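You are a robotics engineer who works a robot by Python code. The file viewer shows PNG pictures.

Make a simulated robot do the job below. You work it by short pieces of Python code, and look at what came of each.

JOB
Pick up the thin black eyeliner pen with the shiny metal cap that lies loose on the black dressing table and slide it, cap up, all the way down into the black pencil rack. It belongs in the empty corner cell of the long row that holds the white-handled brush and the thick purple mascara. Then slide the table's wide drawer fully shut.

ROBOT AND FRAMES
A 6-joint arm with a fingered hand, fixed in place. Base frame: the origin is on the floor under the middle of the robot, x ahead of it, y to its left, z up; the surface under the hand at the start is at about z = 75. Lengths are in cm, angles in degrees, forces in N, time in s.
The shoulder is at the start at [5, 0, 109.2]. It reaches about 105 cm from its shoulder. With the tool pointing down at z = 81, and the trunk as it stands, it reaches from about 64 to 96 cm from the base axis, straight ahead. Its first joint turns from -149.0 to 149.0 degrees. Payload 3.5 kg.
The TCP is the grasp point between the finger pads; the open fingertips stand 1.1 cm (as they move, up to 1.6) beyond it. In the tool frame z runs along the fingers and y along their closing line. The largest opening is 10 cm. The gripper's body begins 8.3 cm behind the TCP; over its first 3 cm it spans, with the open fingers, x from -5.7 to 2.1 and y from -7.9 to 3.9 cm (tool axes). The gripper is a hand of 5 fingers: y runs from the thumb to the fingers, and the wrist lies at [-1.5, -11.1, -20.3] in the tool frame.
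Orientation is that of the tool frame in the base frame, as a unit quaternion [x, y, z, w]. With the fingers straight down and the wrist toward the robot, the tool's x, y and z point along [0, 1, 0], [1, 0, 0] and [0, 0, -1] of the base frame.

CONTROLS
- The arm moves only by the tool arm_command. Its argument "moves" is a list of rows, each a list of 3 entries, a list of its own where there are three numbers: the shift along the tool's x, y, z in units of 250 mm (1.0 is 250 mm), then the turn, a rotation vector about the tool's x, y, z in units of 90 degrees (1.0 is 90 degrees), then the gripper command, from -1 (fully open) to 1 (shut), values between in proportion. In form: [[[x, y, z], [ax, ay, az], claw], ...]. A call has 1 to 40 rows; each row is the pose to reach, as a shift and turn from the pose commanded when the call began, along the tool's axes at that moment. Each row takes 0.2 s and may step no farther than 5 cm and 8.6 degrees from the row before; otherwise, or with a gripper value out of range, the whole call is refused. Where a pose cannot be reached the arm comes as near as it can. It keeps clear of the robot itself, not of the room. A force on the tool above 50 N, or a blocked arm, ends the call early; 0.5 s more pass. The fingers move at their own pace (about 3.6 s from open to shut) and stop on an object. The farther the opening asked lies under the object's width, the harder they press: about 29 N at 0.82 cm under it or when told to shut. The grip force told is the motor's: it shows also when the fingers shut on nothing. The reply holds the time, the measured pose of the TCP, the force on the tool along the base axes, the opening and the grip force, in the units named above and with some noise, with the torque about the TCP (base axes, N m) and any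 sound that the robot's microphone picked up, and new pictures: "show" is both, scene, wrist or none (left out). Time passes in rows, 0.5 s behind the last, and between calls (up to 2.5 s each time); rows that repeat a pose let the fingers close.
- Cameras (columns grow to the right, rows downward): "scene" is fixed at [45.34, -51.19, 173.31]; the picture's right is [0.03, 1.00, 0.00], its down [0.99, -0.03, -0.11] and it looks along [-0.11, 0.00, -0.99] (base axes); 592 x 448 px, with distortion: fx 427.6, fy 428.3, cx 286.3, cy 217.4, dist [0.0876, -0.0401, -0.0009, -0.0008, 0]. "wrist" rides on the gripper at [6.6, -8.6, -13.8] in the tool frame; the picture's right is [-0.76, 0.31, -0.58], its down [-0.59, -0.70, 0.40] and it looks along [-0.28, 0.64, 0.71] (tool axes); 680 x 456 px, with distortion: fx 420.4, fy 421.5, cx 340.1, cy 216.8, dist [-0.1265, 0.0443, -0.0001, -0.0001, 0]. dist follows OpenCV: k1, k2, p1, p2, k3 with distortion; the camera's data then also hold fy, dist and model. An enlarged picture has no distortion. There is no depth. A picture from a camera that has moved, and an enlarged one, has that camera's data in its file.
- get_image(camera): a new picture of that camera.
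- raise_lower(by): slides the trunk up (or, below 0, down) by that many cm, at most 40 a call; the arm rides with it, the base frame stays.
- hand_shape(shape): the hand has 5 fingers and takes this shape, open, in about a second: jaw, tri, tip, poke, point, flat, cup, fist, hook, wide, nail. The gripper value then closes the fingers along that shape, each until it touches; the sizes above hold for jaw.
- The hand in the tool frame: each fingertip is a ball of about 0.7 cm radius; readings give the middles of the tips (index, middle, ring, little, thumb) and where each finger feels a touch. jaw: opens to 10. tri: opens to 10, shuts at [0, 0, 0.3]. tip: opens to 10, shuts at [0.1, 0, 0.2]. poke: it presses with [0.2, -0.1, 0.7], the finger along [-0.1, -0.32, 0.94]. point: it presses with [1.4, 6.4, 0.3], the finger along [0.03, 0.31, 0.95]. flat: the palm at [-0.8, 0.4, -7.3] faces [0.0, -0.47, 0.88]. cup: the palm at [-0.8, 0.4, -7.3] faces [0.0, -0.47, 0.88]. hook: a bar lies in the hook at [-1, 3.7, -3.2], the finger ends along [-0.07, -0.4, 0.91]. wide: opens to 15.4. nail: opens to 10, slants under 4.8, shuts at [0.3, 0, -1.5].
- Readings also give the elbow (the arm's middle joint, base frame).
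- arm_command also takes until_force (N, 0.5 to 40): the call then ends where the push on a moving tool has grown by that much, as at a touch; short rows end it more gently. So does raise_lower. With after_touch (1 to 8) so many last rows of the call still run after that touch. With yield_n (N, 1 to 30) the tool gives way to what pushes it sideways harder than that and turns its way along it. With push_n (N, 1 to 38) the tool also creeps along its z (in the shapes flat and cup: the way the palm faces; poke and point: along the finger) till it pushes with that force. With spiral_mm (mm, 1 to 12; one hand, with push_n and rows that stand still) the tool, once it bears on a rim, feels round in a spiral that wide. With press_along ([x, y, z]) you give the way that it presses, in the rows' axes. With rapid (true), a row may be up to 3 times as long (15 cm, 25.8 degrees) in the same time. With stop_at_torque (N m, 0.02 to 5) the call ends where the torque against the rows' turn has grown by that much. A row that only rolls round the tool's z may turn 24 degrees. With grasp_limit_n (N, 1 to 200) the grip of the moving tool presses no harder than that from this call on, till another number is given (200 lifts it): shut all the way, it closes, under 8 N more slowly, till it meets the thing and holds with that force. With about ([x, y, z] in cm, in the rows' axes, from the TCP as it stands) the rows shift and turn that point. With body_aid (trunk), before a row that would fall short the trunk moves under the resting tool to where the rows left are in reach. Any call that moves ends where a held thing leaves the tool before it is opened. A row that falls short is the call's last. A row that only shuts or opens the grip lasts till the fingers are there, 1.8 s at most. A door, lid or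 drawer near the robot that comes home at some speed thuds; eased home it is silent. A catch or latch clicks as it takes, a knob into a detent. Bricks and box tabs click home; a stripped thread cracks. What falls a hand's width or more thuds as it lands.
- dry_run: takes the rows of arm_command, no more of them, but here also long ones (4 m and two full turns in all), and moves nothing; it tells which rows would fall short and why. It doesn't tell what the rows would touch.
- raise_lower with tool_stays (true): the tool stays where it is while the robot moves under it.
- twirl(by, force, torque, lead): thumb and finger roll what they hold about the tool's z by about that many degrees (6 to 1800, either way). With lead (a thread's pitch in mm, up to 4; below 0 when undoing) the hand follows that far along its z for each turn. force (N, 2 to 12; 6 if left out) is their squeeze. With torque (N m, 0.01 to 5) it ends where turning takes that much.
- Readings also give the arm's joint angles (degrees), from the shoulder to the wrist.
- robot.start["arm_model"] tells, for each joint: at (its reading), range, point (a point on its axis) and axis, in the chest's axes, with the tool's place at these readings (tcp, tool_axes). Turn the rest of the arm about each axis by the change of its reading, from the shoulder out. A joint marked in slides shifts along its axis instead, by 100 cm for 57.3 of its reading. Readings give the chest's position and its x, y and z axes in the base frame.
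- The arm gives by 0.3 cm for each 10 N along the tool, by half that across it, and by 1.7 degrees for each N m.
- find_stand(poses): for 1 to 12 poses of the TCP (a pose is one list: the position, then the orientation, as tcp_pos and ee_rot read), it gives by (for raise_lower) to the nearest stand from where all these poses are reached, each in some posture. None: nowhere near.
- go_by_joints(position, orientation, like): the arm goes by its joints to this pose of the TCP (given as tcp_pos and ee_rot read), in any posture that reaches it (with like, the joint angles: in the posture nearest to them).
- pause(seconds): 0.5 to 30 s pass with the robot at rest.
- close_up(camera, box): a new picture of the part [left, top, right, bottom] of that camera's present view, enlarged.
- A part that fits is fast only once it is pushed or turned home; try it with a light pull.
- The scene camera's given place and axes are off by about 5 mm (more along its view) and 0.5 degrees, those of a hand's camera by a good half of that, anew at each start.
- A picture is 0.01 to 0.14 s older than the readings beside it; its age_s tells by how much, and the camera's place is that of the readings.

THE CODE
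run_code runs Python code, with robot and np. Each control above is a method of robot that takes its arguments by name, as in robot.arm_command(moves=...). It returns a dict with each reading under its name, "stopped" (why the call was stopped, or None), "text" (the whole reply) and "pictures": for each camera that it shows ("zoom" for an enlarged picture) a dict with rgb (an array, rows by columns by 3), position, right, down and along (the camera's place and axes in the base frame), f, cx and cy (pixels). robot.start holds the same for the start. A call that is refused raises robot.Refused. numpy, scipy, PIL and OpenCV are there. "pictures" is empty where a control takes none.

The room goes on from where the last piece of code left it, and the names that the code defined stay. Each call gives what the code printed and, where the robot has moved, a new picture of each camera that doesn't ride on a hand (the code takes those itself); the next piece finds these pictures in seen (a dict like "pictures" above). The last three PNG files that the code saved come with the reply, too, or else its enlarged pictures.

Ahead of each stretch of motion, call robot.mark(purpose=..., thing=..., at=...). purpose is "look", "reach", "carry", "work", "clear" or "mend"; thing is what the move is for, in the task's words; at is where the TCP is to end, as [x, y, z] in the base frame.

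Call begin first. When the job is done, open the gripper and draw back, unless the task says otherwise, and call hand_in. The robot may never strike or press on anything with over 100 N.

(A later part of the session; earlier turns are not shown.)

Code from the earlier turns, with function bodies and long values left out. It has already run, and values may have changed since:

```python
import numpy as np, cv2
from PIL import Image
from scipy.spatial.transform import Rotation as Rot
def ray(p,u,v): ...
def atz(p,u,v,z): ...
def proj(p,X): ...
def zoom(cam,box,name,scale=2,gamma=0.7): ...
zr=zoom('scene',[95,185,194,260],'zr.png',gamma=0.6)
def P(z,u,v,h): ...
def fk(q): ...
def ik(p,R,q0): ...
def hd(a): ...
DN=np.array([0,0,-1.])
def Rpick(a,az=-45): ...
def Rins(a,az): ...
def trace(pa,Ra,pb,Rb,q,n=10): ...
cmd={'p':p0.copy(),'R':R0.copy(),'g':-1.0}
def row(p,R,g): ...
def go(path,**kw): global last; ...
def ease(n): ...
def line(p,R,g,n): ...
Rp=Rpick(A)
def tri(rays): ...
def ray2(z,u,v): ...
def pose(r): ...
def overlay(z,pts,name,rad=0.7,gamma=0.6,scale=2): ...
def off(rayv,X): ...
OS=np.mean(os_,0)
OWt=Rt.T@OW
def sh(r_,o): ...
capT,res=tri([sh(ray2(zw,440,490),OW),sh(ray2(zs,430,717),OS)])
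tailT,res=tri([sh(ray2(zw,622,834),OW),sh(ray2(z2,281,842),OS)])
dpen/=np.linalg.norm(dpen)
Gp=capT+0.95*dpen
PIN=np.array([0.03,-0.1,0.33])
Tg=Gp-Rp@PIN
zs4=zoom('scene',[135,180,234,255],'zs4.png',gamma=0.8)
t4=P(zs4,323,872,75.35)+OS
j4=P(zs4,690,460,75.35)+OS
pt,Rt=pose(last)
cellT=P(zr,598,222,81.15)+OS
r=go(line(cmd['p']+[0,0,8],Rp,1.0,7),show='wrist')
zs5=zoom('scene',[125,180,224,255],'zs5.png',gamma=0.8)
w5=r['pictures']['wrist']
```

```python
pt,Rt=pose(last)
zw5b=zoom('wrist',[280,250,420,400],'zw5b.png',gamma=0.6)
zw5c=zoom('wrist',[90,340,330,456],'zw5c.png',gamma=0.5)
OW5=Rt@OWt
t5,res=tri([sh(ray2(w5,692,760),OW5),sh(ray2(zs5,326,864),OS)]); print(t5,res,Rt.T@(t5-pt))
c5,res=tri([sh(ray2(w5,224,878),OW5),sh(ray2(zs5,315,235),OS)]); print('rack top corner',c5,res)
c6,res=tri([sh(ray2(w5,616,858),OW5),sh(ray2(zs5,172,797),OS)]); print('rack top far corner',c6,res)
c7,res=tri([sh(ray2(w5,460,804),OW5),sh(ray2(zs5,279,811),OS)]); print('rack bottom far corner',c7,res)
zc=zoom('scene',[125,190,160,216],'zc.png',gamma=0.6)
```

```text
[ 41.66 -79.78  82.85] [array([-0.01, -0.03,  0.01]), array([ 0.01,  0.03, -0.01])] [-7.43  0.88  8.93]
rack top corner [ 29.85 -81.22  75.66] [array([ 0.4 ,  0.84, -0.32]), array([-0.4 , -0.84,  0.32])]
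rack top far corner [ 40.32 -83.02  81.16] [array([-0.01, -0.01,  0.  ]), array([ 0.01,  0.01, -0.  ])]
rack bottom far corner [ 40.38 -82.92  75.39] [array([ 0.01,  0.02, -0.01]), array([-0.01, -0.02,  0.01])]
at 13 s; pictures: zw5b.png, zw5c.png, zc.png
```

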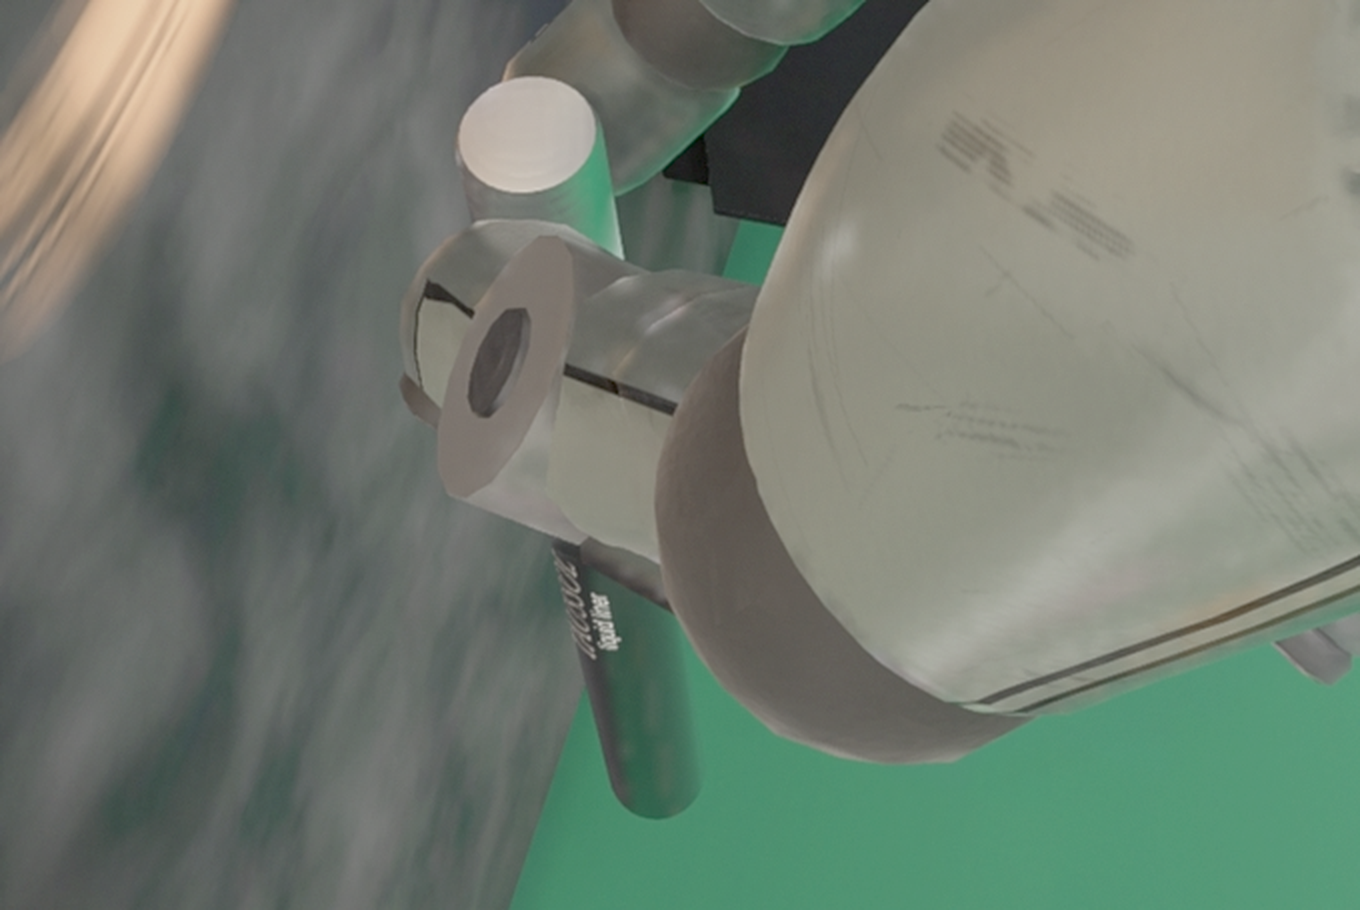

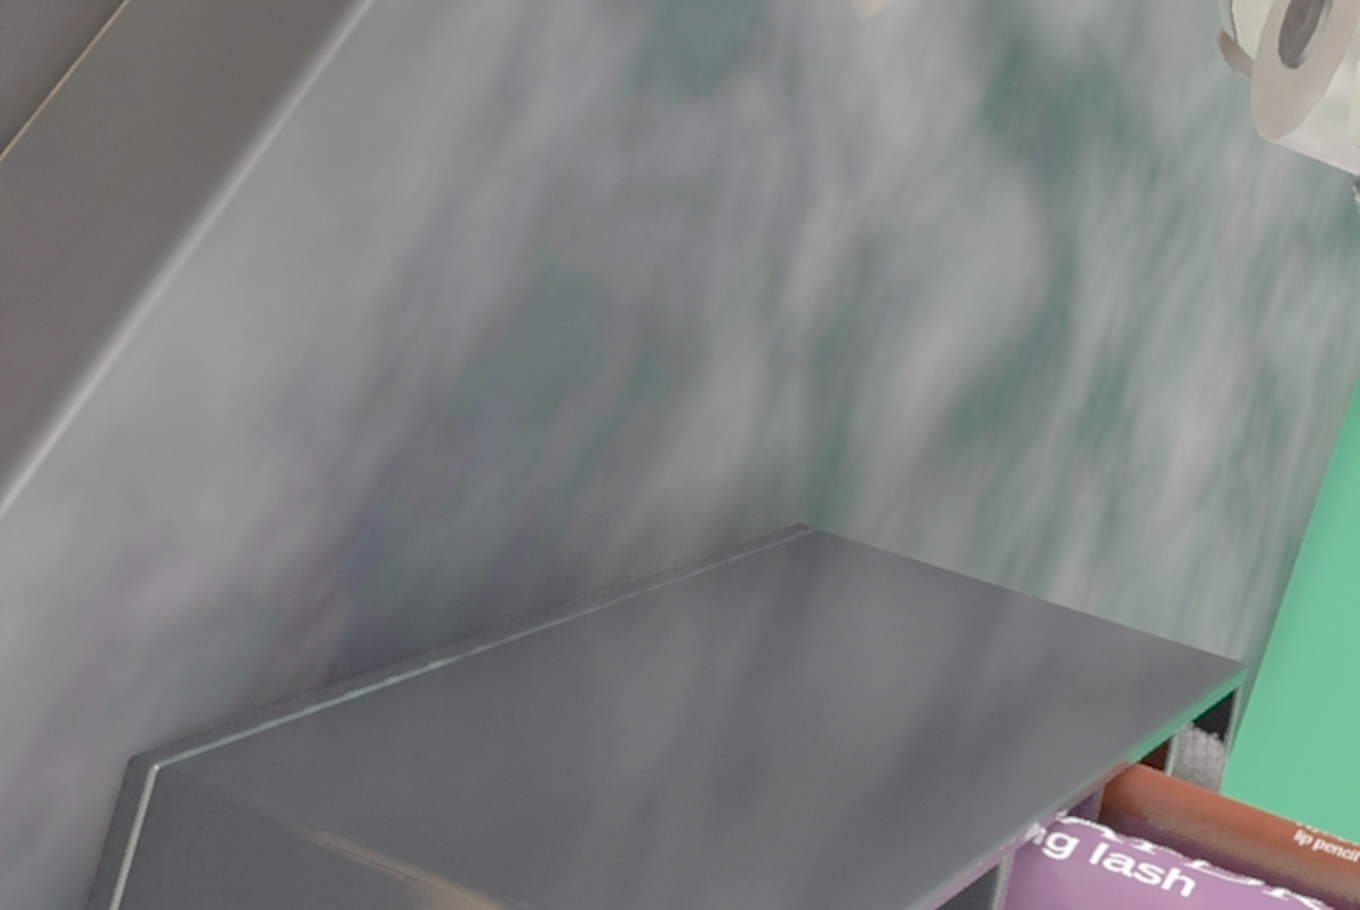

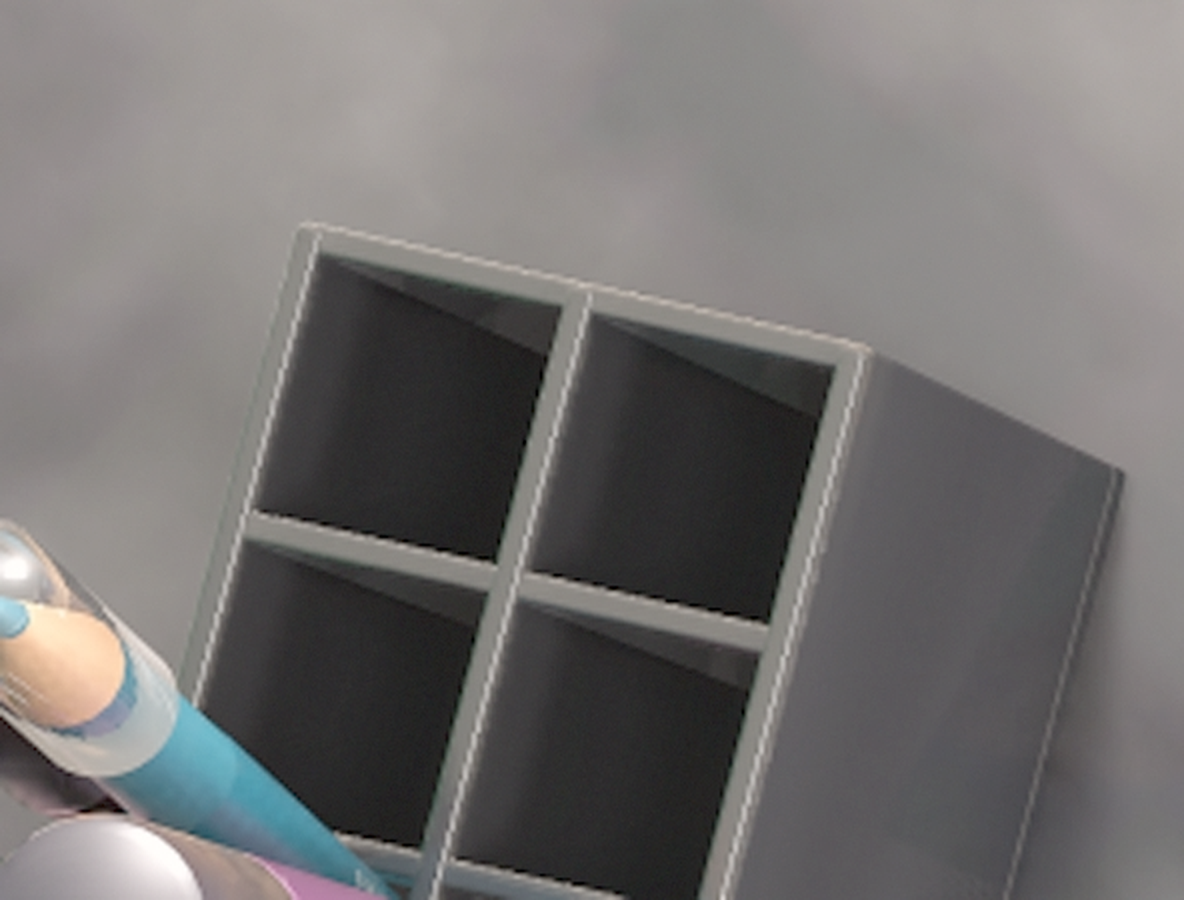

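```python
def Ps(z,u,v,h):
    o,d=sh(ray2(z,u,v),OS); return o+d*(h-o[2])/d[2]
cc=[Ps(zc,u,v,81.25) for u,v in [(594,312),(833,368),(768,624),(527,573)]]
cellT=np.mean(cc,0); print(cellT,[np.linalg.norm(cc[i]-cc[i-1]) for i in range(4)])
U=hd(-14.3); V=hd(75.7)
pinch=np.array([0.16,0.44,0.32]); tail=np.array([-7.5,0.87,8.87])
def Rup(d,az):
    d=d/np.linalg.norm(d); y=np.array([0,1.,0]); y=y-d*(d@y); y/=np.linalg.norm(y)
    Mt=np.stack([d,y,np.cross(d,y)],1); Y=hd(az-90)
    return np.stack([DN,Y,np.cross(DN,Y)],1)@Mt.T
Ri=Rup(tail-pinch,-14.3); Th=cellT+[0,0,1.6]-Ri@tail; print(Th)
def bez(Pts,s):
    Pts=[np.array(x,float) for x in Pts]
    while len(Pts)>1: Pts=[(1-s)*u+s*v for u,v in zip(Pts[:-1],Pts[1:])]
    return Pts[0]
rv=Rot.from_matrix(cmd['R'].T@Ri).as_rotvec(); print(np.degrees(np.linalg.norm(rv)))
path=[(bez([cmd['p'],[32,-69,90],[30,-72,96],Th],s),cmd['R']@Rot.from_rotvec(rv*s).as_matrix(),1.0) for s in ease(30)]
def boxd(X,lo,hi):
    q=np.array([(X-cellT)@U,(X-cellT)@V,X[2]]); return np.linalg.norm(np.maximum(0,np.maximum(np.array(lo)-q,q-np.array(hi))))
q=np.array(last['joint angles'])
for pp,RR,_ in path:
    pts=[pp+RR@(pinch+(tail-pinch)*s) for s in np.linspace(0,1,12)]
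    q=ik(pp,RR,q)
    print(pp,pts[-1],'rack %.1f pens %.1f'%(min(boxd(X,[-1.1,-3,75],[9.2,1.1,81.3]) for X in pts),min(boxd(X,[2.3,-5,81],[11,1.3,96]) for X in pts)),q.round(0))
print(robot.dry_run(moves=[row(*x) for x in path])['text'])
```

```text
[ 31.15 -81.68  81.25] [np.float64(1.8557225567778344), np.float64(1.7044907671177494), np.float64(1.818338231299359), np.float64(1.7057236635041804)]
[ 30.93 -81.18  94.49]
159.2836954702226
[ 32.82 -72.24  83.88] [ 41.58 -79.86  82.89] rack 3.6 pens 3.0 [  82.   82.    0.   14.   57.  -80. -151.]
[ 32.8  -72.15  84.05] [ 41.42 -79.92  83.02] rack 3.6 pens 2.9 [  82.   82.    0.   14.   57.  -80. -150.]
[ 32.76 -72.01  84.33] [ 41.15 -80.01  83.22] rack 3.6 pens 2.8 [  82.   82.    0.   14.   58.  -79. -148.]
[ 32.7  -71.84  84.71] [ 40.78 -80.13  83.47] rack 3.5 pens 2.6 [  82.   82.    0.   13.   59.  -78. -146.]
[ 32.63 -71.65  85.18] [ 40.31 -80.28  83.75] rack 3.5 pens 2.3 [  82.   82.    0.   13.   60.  -77. -142.]
[ 32.54 -71.45  85.73] [ 39.74 -80.45  84.06] rack 3.5 pens 2.0 [  82.   82.    0.   13.   62.  -76. -138.]
[ 32.43 -71.27  86.34] [ 39.07 -80.64  84.36] rack 3.6 pens 1.7 [  83.   82.    0.   12.   64.  -75. -134.]
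[ 32.31 -71.13  87.01] [ 38.31 -80.82  84.64] rack 3.7 pens 1.3 [  83.   82.    0.   12.   65.  -73. -129.]
[ 32.17 -71.03  87.72] [ 37.48 -81.    84.88] rack 3.8 pens 0.9 [  83.   83.    0.   11.   67.  -71. -123.]
[ 32.02 -70.99  88.46] [ 36.59 -81.15  85.07] rack 3.8 pens 0.6 [  83.   83.    0.   11.   68.  -68. -118.]
[ 31.86 -71.03  89.21] [ 35.66 -81.28  85.2 ] rack 3.9 pens 0.2 [  83.   83.    0.   10.   69.  -66. -111.]
[ 31.7  -71.14  89.96] [ 34.72 -81.37  85.27] rack 4.0 pens 0.0 [  83.   83.    0.   10.   70.  -63. -105.]
[ 31.53 -71.35  90.69] [ 33.81 -81.42  85.28] rack 4.0 pens 0.0 [ 83.  84.   0.  10.  70. -59. -98.]
[ 31.37 -71.66  91.39] [ 32.93 -81.42  85.23] rack 3.9 pens 0.6 [ 83.  84.   0.   9.  70. -56. -90.]
[ 31.22 -72.06  92.04] [ 32.14 -81.38  85.12] rack 3.8 pens 1.4 [ 83.  84.   0.   9.  69. -52. -82.]
[ 31.08 -72.55  92.63] [ 31.44 -81.32  84.97] rack 3.7 pens 2.1 [ 82.  85.   0.   9.  67. -49. -73.]
[ 30.96 -73.13  93.16] [ 30.85 -81.23  84.79] rack 3.5 pens 2.7 [ 82.  85.   0.   9.  65. -46. -64.]
[ 30.86 -73.79  93.61] [ 30.4  -81.14  84.59] rack 3.3 pens 3.2 [ 82.  86.   0.   9.  61. -43. -54.]
[ 30.78 -74.51  93.98] [ 30.07 -81.06  84.37] rack 3.1 pens 3.5 [ 81.  87.   0.   9.  57. -41. -43.]
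[ 30.73 -75.29  94.28] [ 29.88 -81.    84.16] rack 2.9 pens 3.7 [ 81.  87.   0.   9.  52. -39. -32.]
[ 30.7  -76.1   94.49] [ 29.81 -80.97  83.94] rack 2.7 pens 3.7 [ 80.  88.   0.   9.  47. -38. -22.]
[ 30.69 -76.92  94.63] [ 29.85 -80.98  83.74] rack 2.5 pens 3.7 [ 80.  88.   0.   9.  41. -37. -11.]
[ 30.7  -77.73  94.7 ] [ 29.97 -81.03  83.55] rack 2.3 pens 3.5 [ 79.  88.   0.  10.  36. -37.  -1.]
[ 30.73 -78.52  94.72] [ 30.15 -81.11  83.38] rack 2.1 pens 3.2 [ 79.  89.   0.  10.  32. -37.   7.]
[ 30.77 -79.24  94.7 ] [ 30.37 -81.23  83.23] rack 1.9 pens 2.9 [ 79.  89.   0.  11.  28. -38.  15.]
[ 30.82 -79.89  94.65] [ 30.6  -81.35  83.1 ] rack 1.8 pens 2.7 [ 78.  89.   0.  11.  25. -39.  21.]
[ 30.86 -80.42  94.6 ] [ 30.82 -81.48  82.99] rack 1.7 pens 2.5 [ 78.  90.   0.  11.  23. -40.  26.]
[ 30.9  -80.83  94.54] [ 30.99 -81.58  82.92] rack 1.6 pens 2.4 [ 78.  90.   0.  12.  21. -40.  30.]
[ 30.92 -81.09  94.5 ] [ 31.11 -81.66  82.87] rack 1.6 pens 2.3 [ 78.  90.   0.  12.  20. -41.  32.]
[ 30.93 -81.18  94.49] [ 31.15 -81.68  82.85] rack 1.5 pens 2.3 [ 78.  90.   0.  12.  20. -41.  33.]
every row is in reach
fingertips at the last pose, as now bent (base frame): [[30.9, -82.6, 94.3], [27.7, -79.0, 97.6], [26.3, -78.1, 97.1], [25.0, -78.1, 97.1], [31.4, -80.7, 94.3]]
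at 13 s; pictures: scene
```

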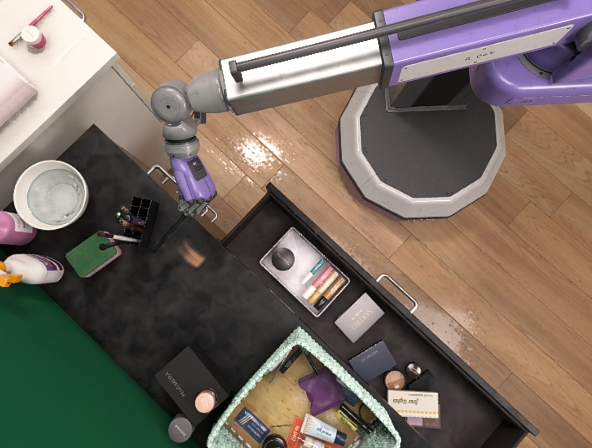

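```python
path=[(bez([cmd['p'],[32.3,-63.5,90],[30,-68.5,96.5],Th],s),cmd['R']@Rot.from_rotvec(rv*s).as_matrix(),1.0) for s in ease(30)]
cl=[]
for pp,RR,_ in path:
    pts=[pp+RR@(pinch+(tail-pinch)*s) for s in np.linspace(0,1,12)]
    cl.append(min(boxd(X,[2.3,-5,81],[11,1.3,96]) for X in pts))
print(np.array(cl))
assert min(cl)>2.2
r=go(path,show='wrist')
w6=r['pictures']['wrist']; Image.fromarray(w6['rgb']).resize((1360,912),Image.LANCZOS).save('w6.png')
zw6=zoom('wrist',[270,330,440,444],'zw6.png',gamma=0.55)
zs6=zoom('scene',[105,175,175,228],'zs6.png',gamma=0.6)
```

```text
[3.1  3.15 3.23 3.32 3.4  3.47 3.5  3.5  3.45 3.37 3.25 3.1  2.97 3.06
 3.32 3.65 3.97 4.23 4.38 4.42 4.35 4.18 3.94 3.62 3.24 2.85 2.61 2.44
 2.34 2.3 ]
time_s: 19.3
tcp_pos: [31.02, -81.1, 94.54]
ee_rot: [0.926, -0.122, 0.357, 0.027]
force: [-0.1, 0.3, 0.0]
ft_torque: [0.01, -0.01, 0.01]
width: 1.01
gripper_force: 12.2
shape: tip
fingertips: [[0.14, 1.39, 0.26], [-0.79, -1.46, -4.92], [-2.33, -2.0, -5.52], [-3.18, -1.64, -6.29], [0.08, -0.61, 0.36]]
touch: [[0.14, 0.89, 0.38], -, -, -, [0.2, -0.11, 0.41]]
joint angles: [77.8, 89.9, 0.0, 11.8, 19.7, -40.7, 32.4]
elbow: [17.42, -57.2, 108.96]
joints allow a turn about the tool's z of: [80.0, -110.0]
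trunk travel left (down, up): [-58.7, 12.3]
chest position: [0.04, -0.13, 109.2]
chest axes: [[1.0, 0.0, 0.0002], [0.0, 1.0, 0.001], [-0.0002, -0.001, 1.0]]
stopped None aim [ 30.93 -81.18  94.49] rot err [-0.03 -0.04  0.1 ]
at 19 s; pictures: scene, w6.png, zw6.png, zs6.png
```

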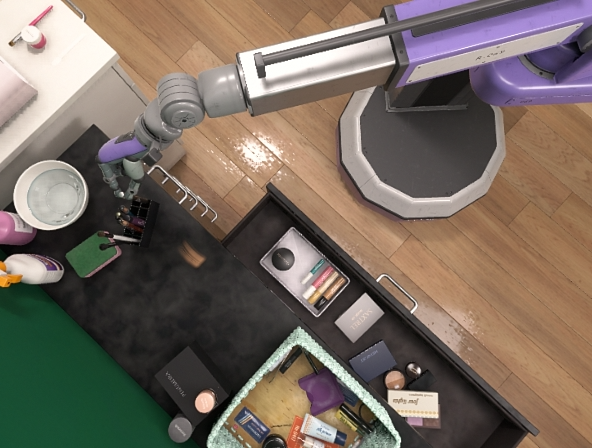

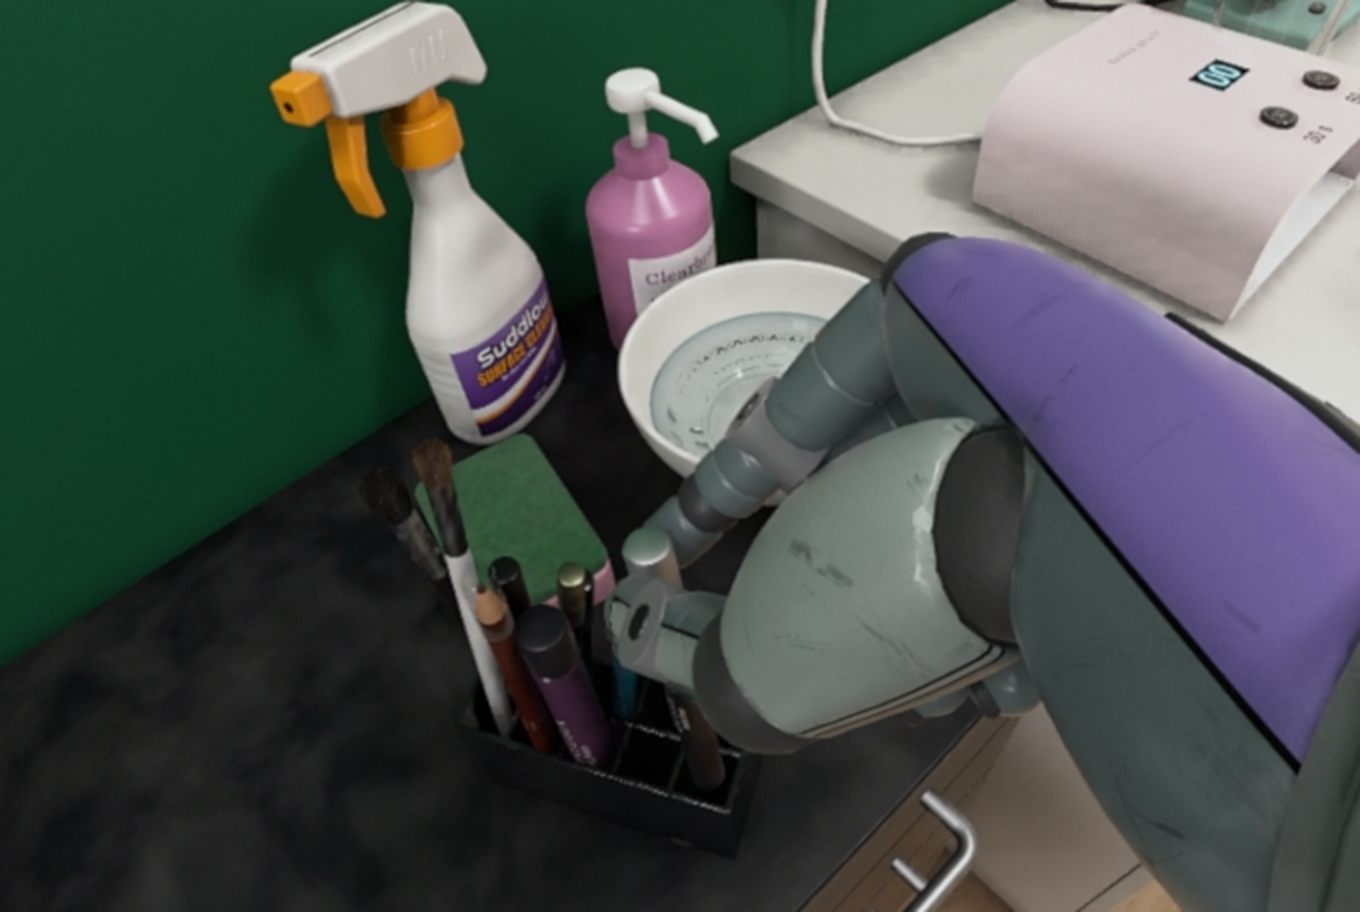

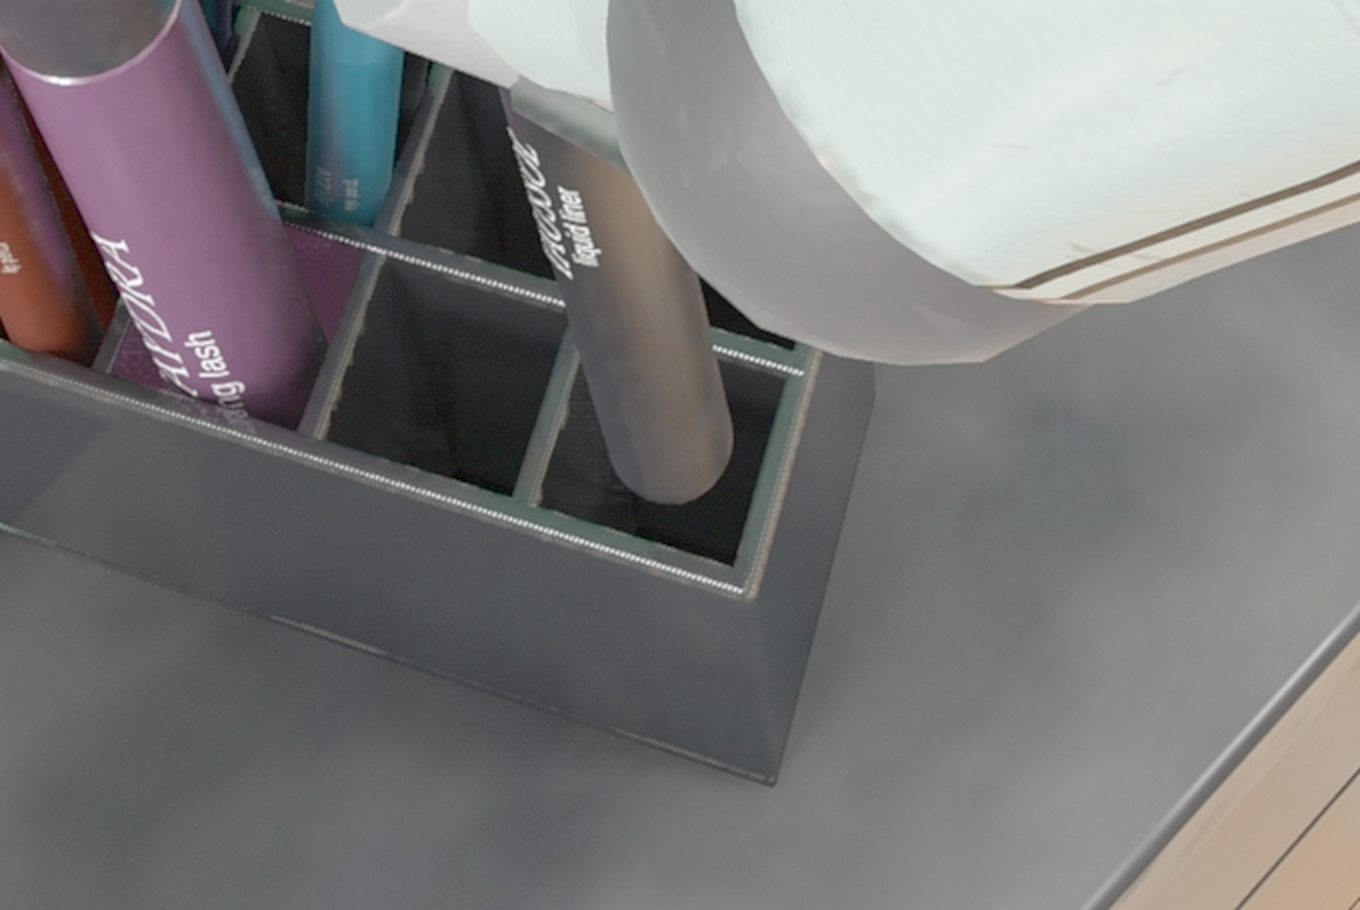

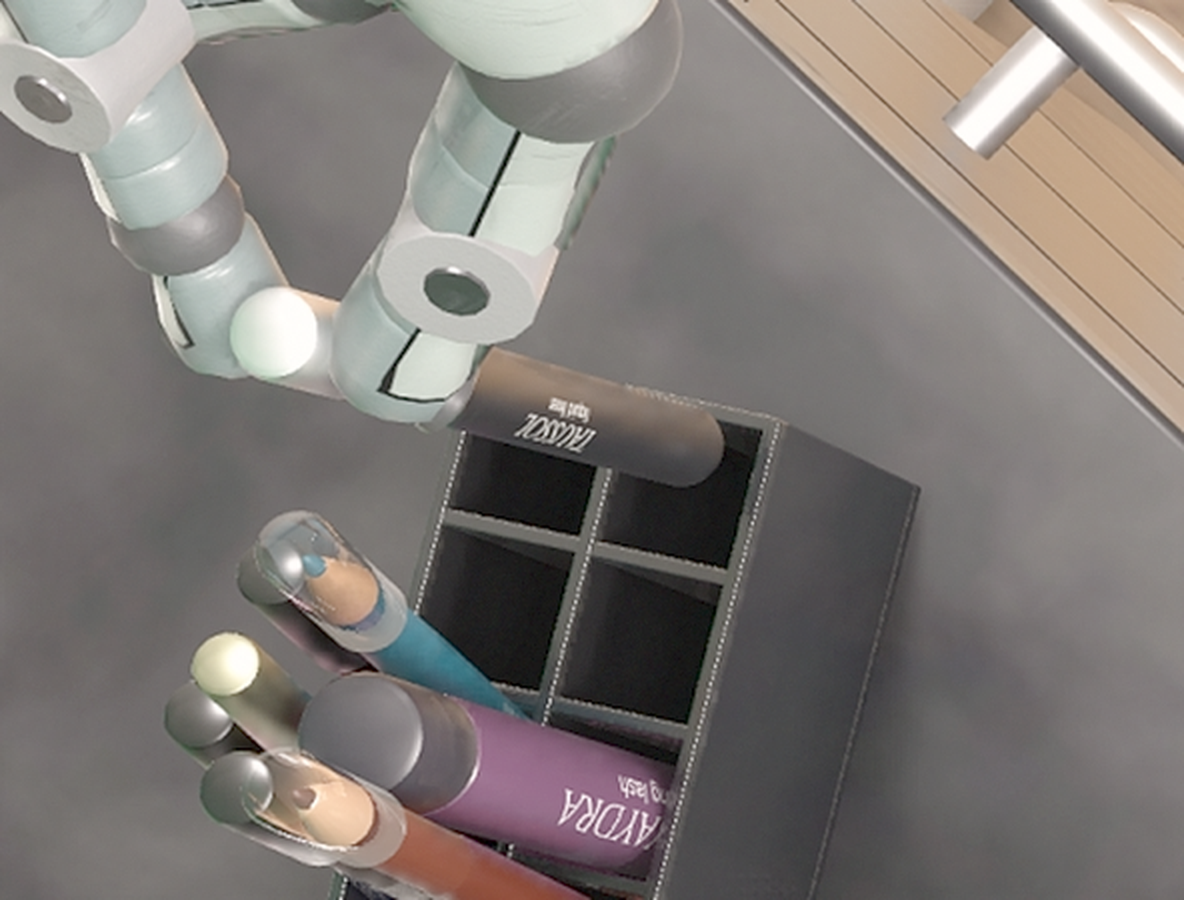

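```python
pt,Rt=pose(last); OW6=Rt@OWt
def T2(zw_,uw,zs_,us,OW_): return tri([sh(ray2(zw_,*uw),OW_),sh(ray2(zs_,*us),OS)])
t6=T2(zw6,(671,447),zs6,(684,447),OW6); c6=T2(w6,(646,548),zs6,(273,332),OW6)
print('tail',t6,Rt.T@(t6[0]-pt)); print('cap',c6,Rt.T@(c6[0]-pt),np.linalg.norm(c6[0]-t6[0]))
k=[T2(zw6,(733,567),zs6,(762,430),OW6),T2(zw6,(538,508),zs6,(727,568),OW6),T2(zw6,(785,376),zs6,(629,398),OW6),T2(zw6,(752,598),zs6,(783,420),OW6),T2(zw6,(775,786),zs6,(920,487),OW6)]
for x in k: print(x)
print('cell',(k[1][0]+k[2][0])/2,cellT)
print('tail by length',Ps(zs6,684,447,c6[0][2]-12.3))
```

```text
tail (array([ 30.84, -81.16,  82.45]), [array([ 0.01,  0.07, -0.02]), array([-0.01, -0.07,  0.02])]) [-8.18  0.55  8.88]
cap (array([ 31.39, -81.62,  94.81]), [array([ 0.05,  0.06, -0.03]), array([-0.05, -0.06,  0.03])]) [0.55 0.41 0.11] 12.376070468871962
(array([ 30.39, -80.71,  80.79]), [array([-0.  ,  0.06, -0.02]), array([ 0.  , -0.06,  0.02])])
(array([ 32.14, -81.19,  80.69]), [array([ 0.  ,  0.06, -0.02]), array([-0.  , -0.06,  0.02])])
(array([ 29.95, -82.37,  80.88]), [array([ 0.01,  0.07, -0.03]), array([-0.01, -0.07,  0.03])])
(array([ 30.23, -80.53,  80.56]), [array([-0.  ,  0.05, -0.02]), array([ 0.  , -0.05,  0.02])])
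(array([ 30.26, -80.53,  74.55]), [array([-0.01,  0.05, -0.01]), array([ 0.01, -0.05,  0.01])])
cell [ 31.04 -81.78  80.78] [ 31.15 -81.68  81.25]
tail by length [ 30.84 -81.22  82.51]
at 19 s; pictures: none, as the robot has not moved
```

```python
bias=cellT-(k[1][0]+k[2][0])/2
tail=Rt.T@(t6[0]+bias-pt); capt=Rt.T@(c6[0]+bias-pt); print(tail,capt)
Ri=Rup(tail-capt,-14.3); T1=cellT+[0,0,0.4]-Ri@tail; print(T1)
r=go(line(T1-[0.04,0.05,0.05],Ri,1.0,5),show='wrist')
zw7=zoom('wrist',[270,250,440,430],'zw7.png',gamma=0.55)
zs7=zoom('scene',[105,175,175,228],'zs7.png',gamma=0.6)
```

```text
[-7.82  0.42  8.59] [ 0.92  0.27 -0.18]
[ 30.71 -81.28  93.26]
time_s: 20.7
tcp_pos: [30.8, -81.47, 93.25]
ee_rot: [0.917, -0.115, 0.379, 0.039]
force: [0.8, 0.3, -0.4]
ft_torque: [0.04, 0.03, -0.02]
width: 1.01
gripper_force: 12.6
shape: tip
fingertips: [[0.14, 1.39, 0.26], [-0.79, -1.46, -4.92], [-2.33, -2.0, -5.52], [-3.18, -1.64, -6.29], [0.08, -0.61, 0.36]]
touch: [[0.15, 0.85, 0.41], -, -, -, [0.09, -0.12, 0.32]]
joint angles: [78.5, 88.0, 0.0, 11.7, 24.7, -37.2, 28.6]
elbow: [16.82, -57.19, 107.3]
joints allow a turn about the tool's z of: [90.0, -110.0]
trunk travel left (down, up): [-58.7, 12.3]
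chest position: [0.03, -0.13, 109.2]
chest axes: [[1.0, 0.0, 0.0002], [0.0, 1.0, 0.001], [-0.0002, -0.001, 1.0]]
stopped None aim [ 30.67 -81.33  93.21] rot err [0.25 0.03 0.37]
at 21 s; pictures: scene, zw7.png, zs7.png
```

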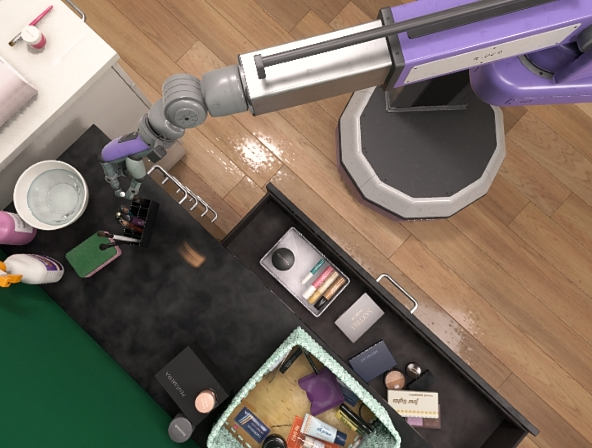

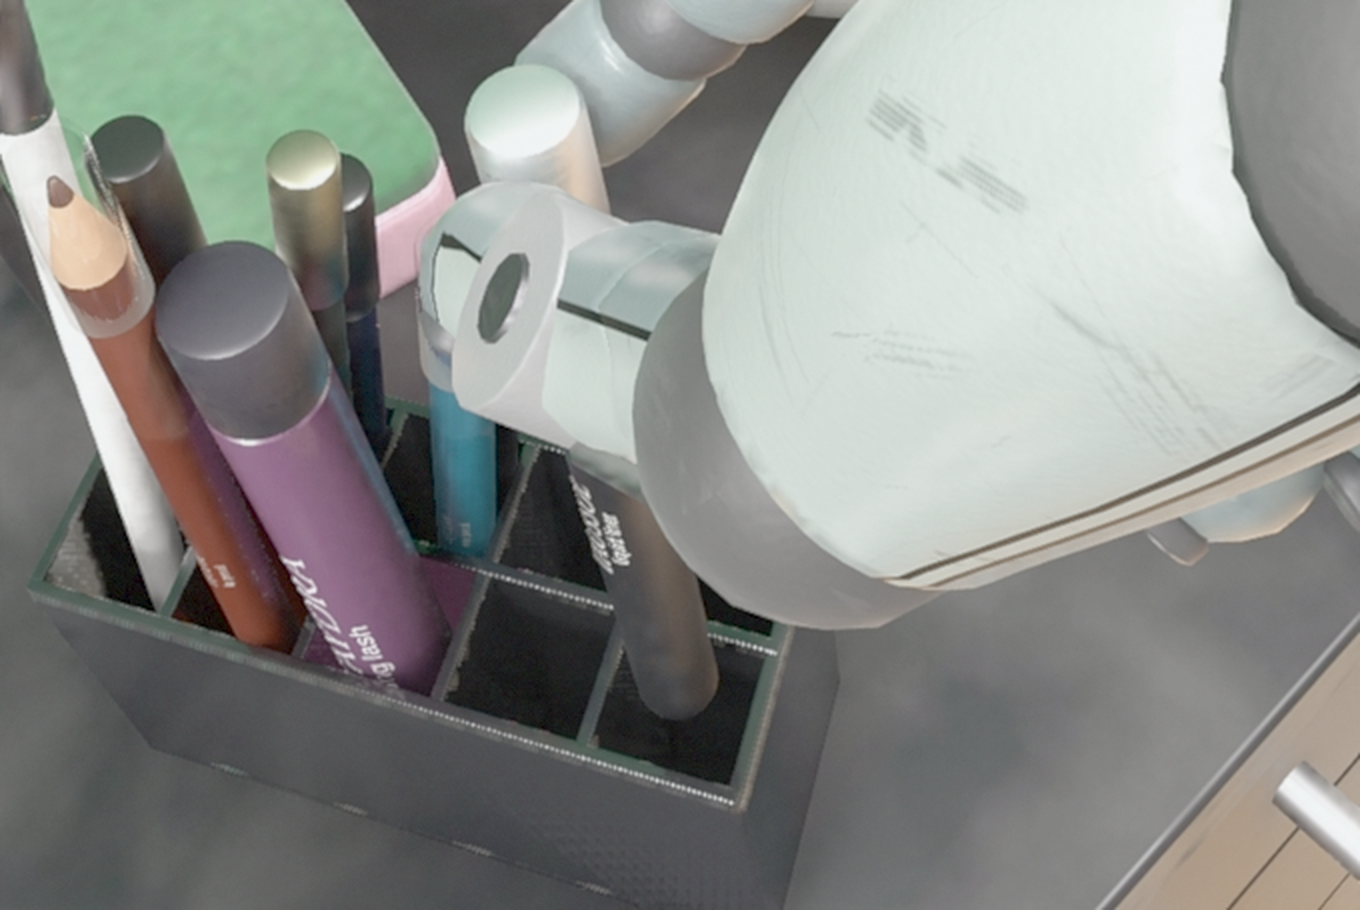

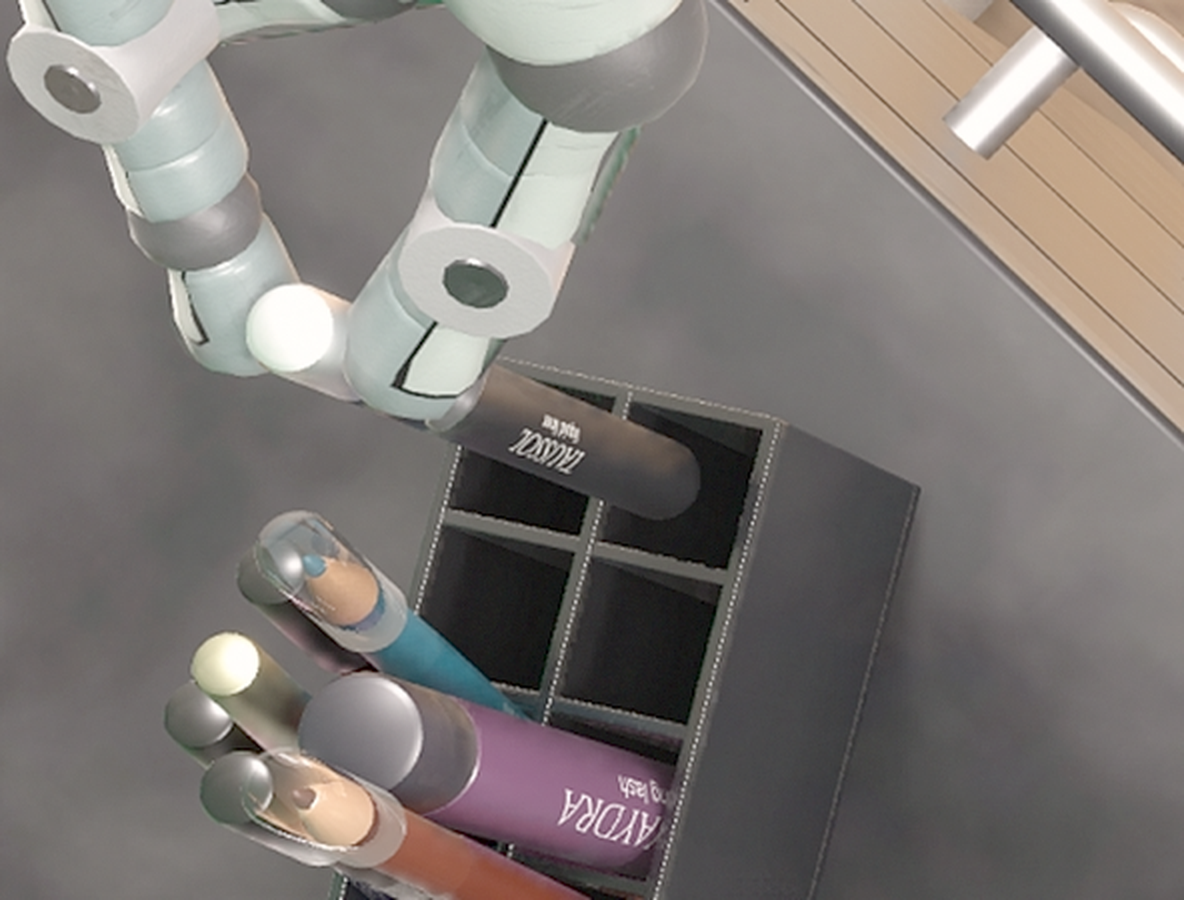

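```python
robot.mark(purpose='carry',thing='thin black eyeliner pen into the black pencil rack',at=list(map(float,cmd['p']+[0,0.08,-6.35])))
dz=[0.4,0.9,1.4,1.9,2.4,2.9,3.4,3.9,4.4,4.9,5.3,5.6,5.85,6.05,6.2,6.35,6.5,6.65,6.8,6.95]
path=[(cmd['p']+[0,0.08*min(1,d),-d],Ri,1.0) for d in dz]
r=go(path,until_force=2.5,show='wrist')
pt,Rt=pose(last); print('tail',pt+Rt@tail)
zw8=zoom('wrist',[240,220,460,430],'zw8.png',gamma=0.55)
zs8=zoom('scene',[105,175,175,228],'zs8.png',gamma=0.6)
```

```text
time_s: 25.0
tcp_pos: [30.77, -81.37, 86.96]
ee_rot: [0.917, -0.115, 0.379, 0.039]
force: [0.5, 0.4, 1.5]
ft_torque: [-0.01, -0.02, -0.02]
width: 0.22
gripper_force: 12.4
shape: tip
fingertips: [[0.12, 1.11, 0.28], [-0.94, -1.52, -4.88], [-2.33, -2.0, -5.52], [-3.18, -1.64, -6.29], [0.13, -0.73, 0.38]]
touch: [[0.09, 0.62, 0.25], -, -, -, [0.03, -0.32, 0.4]]
joint angles: [78.6, 82.7, 0.0, 11.9, 28.2, -32.6, 24.4]
elbow: [16.58, -57.34, 101.8]
joints allow a turn about the tool's z of: [90.0, -100.0]
trunk travel left (down, up): [-58.8, 12.2]
chest position: [0.03, -0.12, 109.2]
chest axes: [[1.0, 0.0, 0.0003], [0.0, 1.0, 0.0009], [-0.0003, -0.0009, 1.0]]
stopped in row 19: the force on the tool changed by as much as was asked; the commanded pose now lies on the row's line, as far along as the tool got
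stopped stopped in row 19: the force on the tool changed by as much as was asked; the commanded pose now lies on the row's line, as far along as the tool got aim [ 30.67 -81.25  86.26] rot err [0.25 0.03 0.37]
tail [ 31.2  -81.72  75.35]
at 25 s; pictures: scene, zw8.png, zs8.png
```

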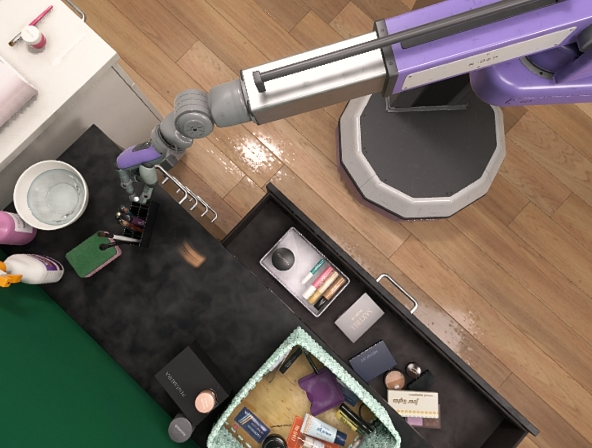

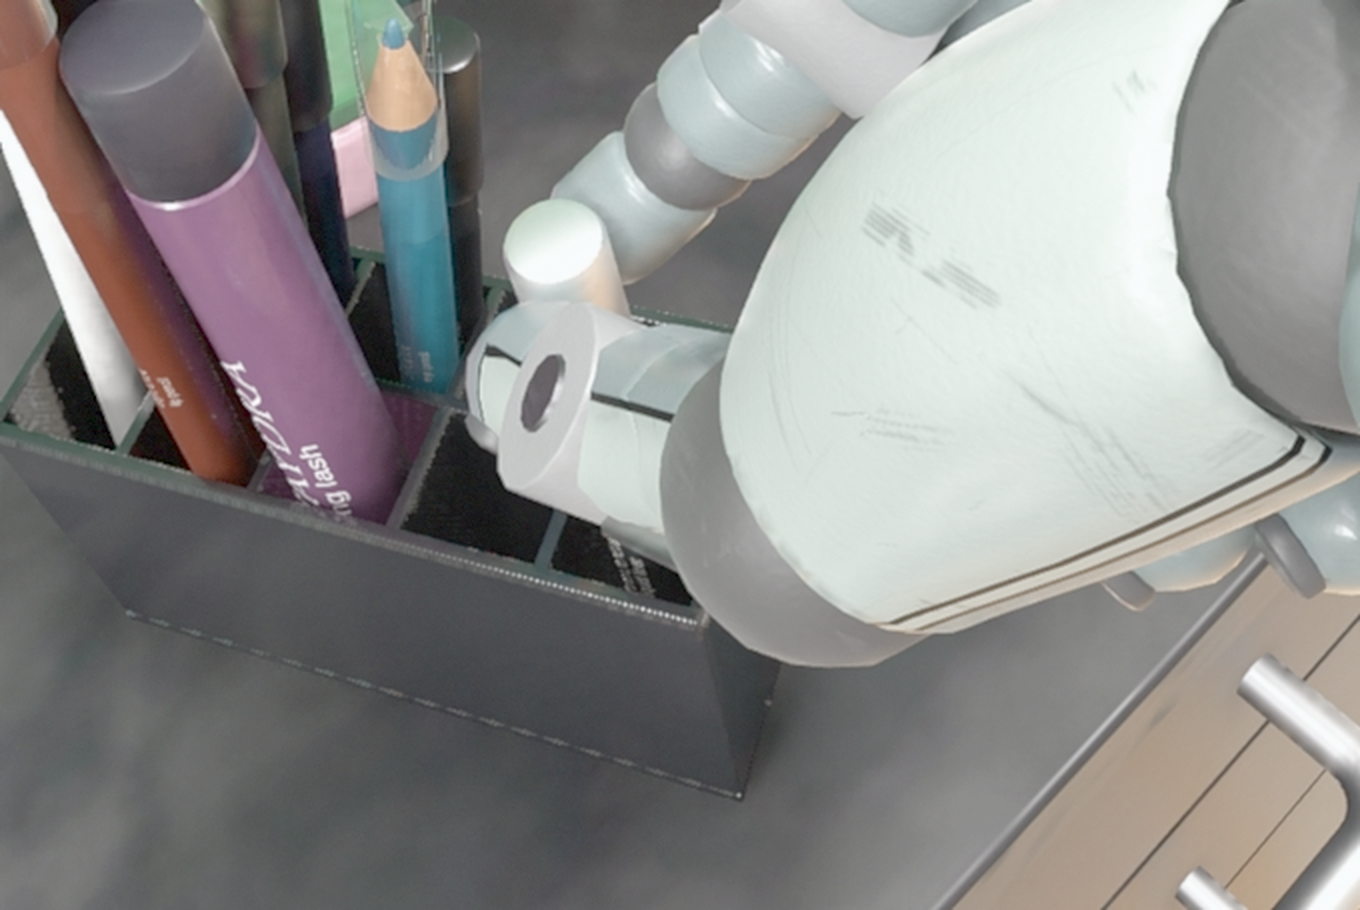

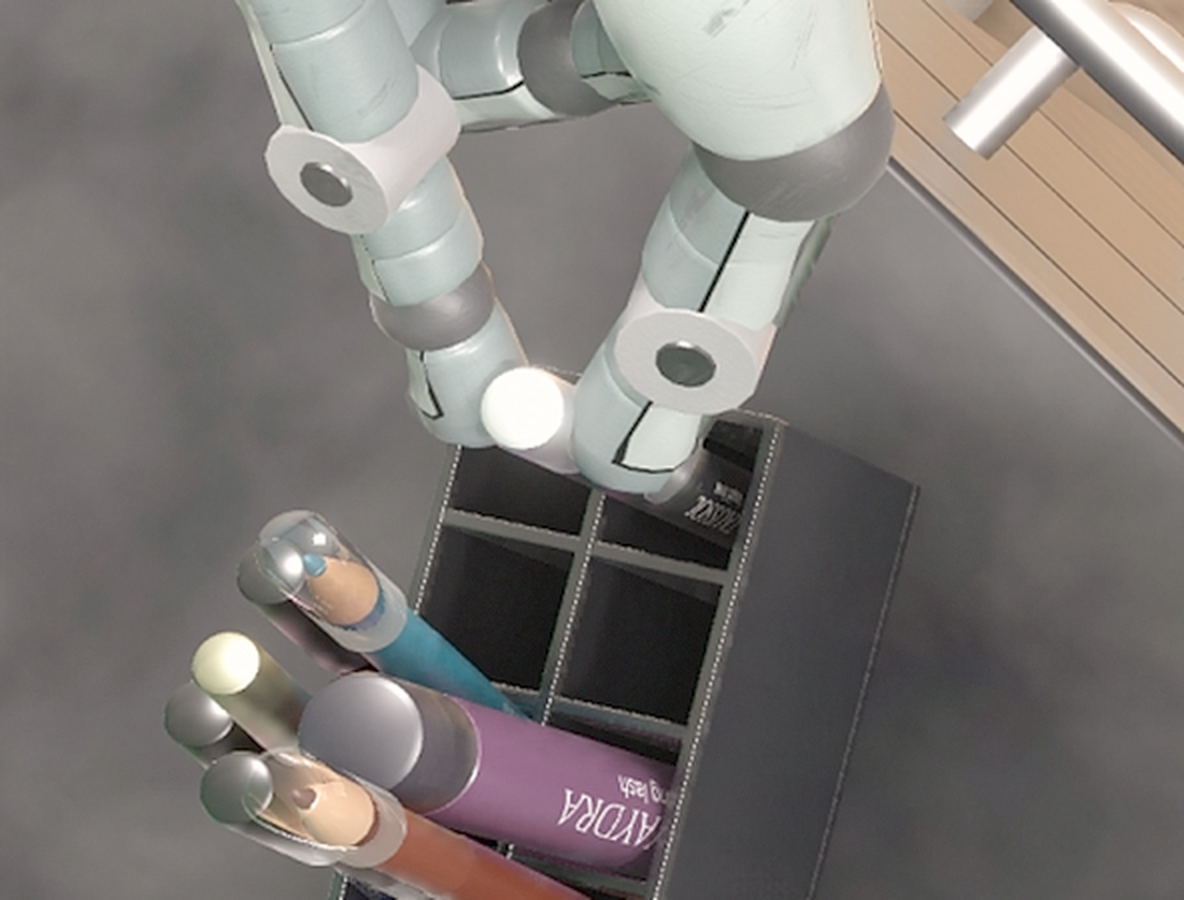

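```python
cmd['R']=Ri.copy(); cmd['p']=np.array([30.67,-81.25,last['tcp_pos'][2]])
back=cmd['p']+np.array([-2.0,4.0,7.0])
robot.mark(purpose='clear',thing='thin black eyeliner pen',at=list(map(float,back)))
p_=cmd['p'].copy()
path=[(p_,Ri,0.35)]+[(bez([p_,p_+[-2.5,0.6,4.5],back],s),Ri,0.35) for s in ease(7)]
r=go(path,show='wrist')
pt,Rt=pose(last)
w9=r['pictures']['wrist']; Image.fromarray(w9['rgb']).resize((1360,912),Image.LANCZOS).save('w9.png')
zs9=zoom('scene',[105,175,175,228],'zs9.png',gamma=0.6)
zd9=zoom('scene',[210,170,440,344],'zd9.png',gamma=0.6)
```

```text
time_s: 28.2
tcp_pos: [28.82, -77.22, 93.73]
ee_rot: [0.918, -0.116, 0.378, 0.038]
force: [-0.5, 1.1, 0.0]
ft_torque: [-0.02, -0.03, 0.01]
width: 2.95
gripper_force: 0.0
shape: tip
fingertips: [[-0.01, 2.31, 0.41], [-0.79, -1.23, -3.33], [-2.37, -1.67, -4.05], [-3.26, -1.65, -4.89], [0.01, -2.44, 0.32]]
joint angles: [79.5, 88.3, 0.0, 9.1, 25.5, -37.9, 27.6]
elbow: [14.75, -53.03, 107.66]
joints allow a turn about the tool's z of: [120.0, -130.0]
trunk travel left (down, up): [-58.8, 12.2]
chest position: [0.03, -0.12, 109.2]
chest axes: [[1.0, 0.0, 0.0003], [0.0, 1.0, 0.0009], [-0.0003, -0.0009, 1.0]]
stopped None aim [ 28.67 -77.25  93.96] rot err [0.41 0.16 0.32]
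at 28 s; pictures: scene, w9.png, zs9.png, zd9.png
```

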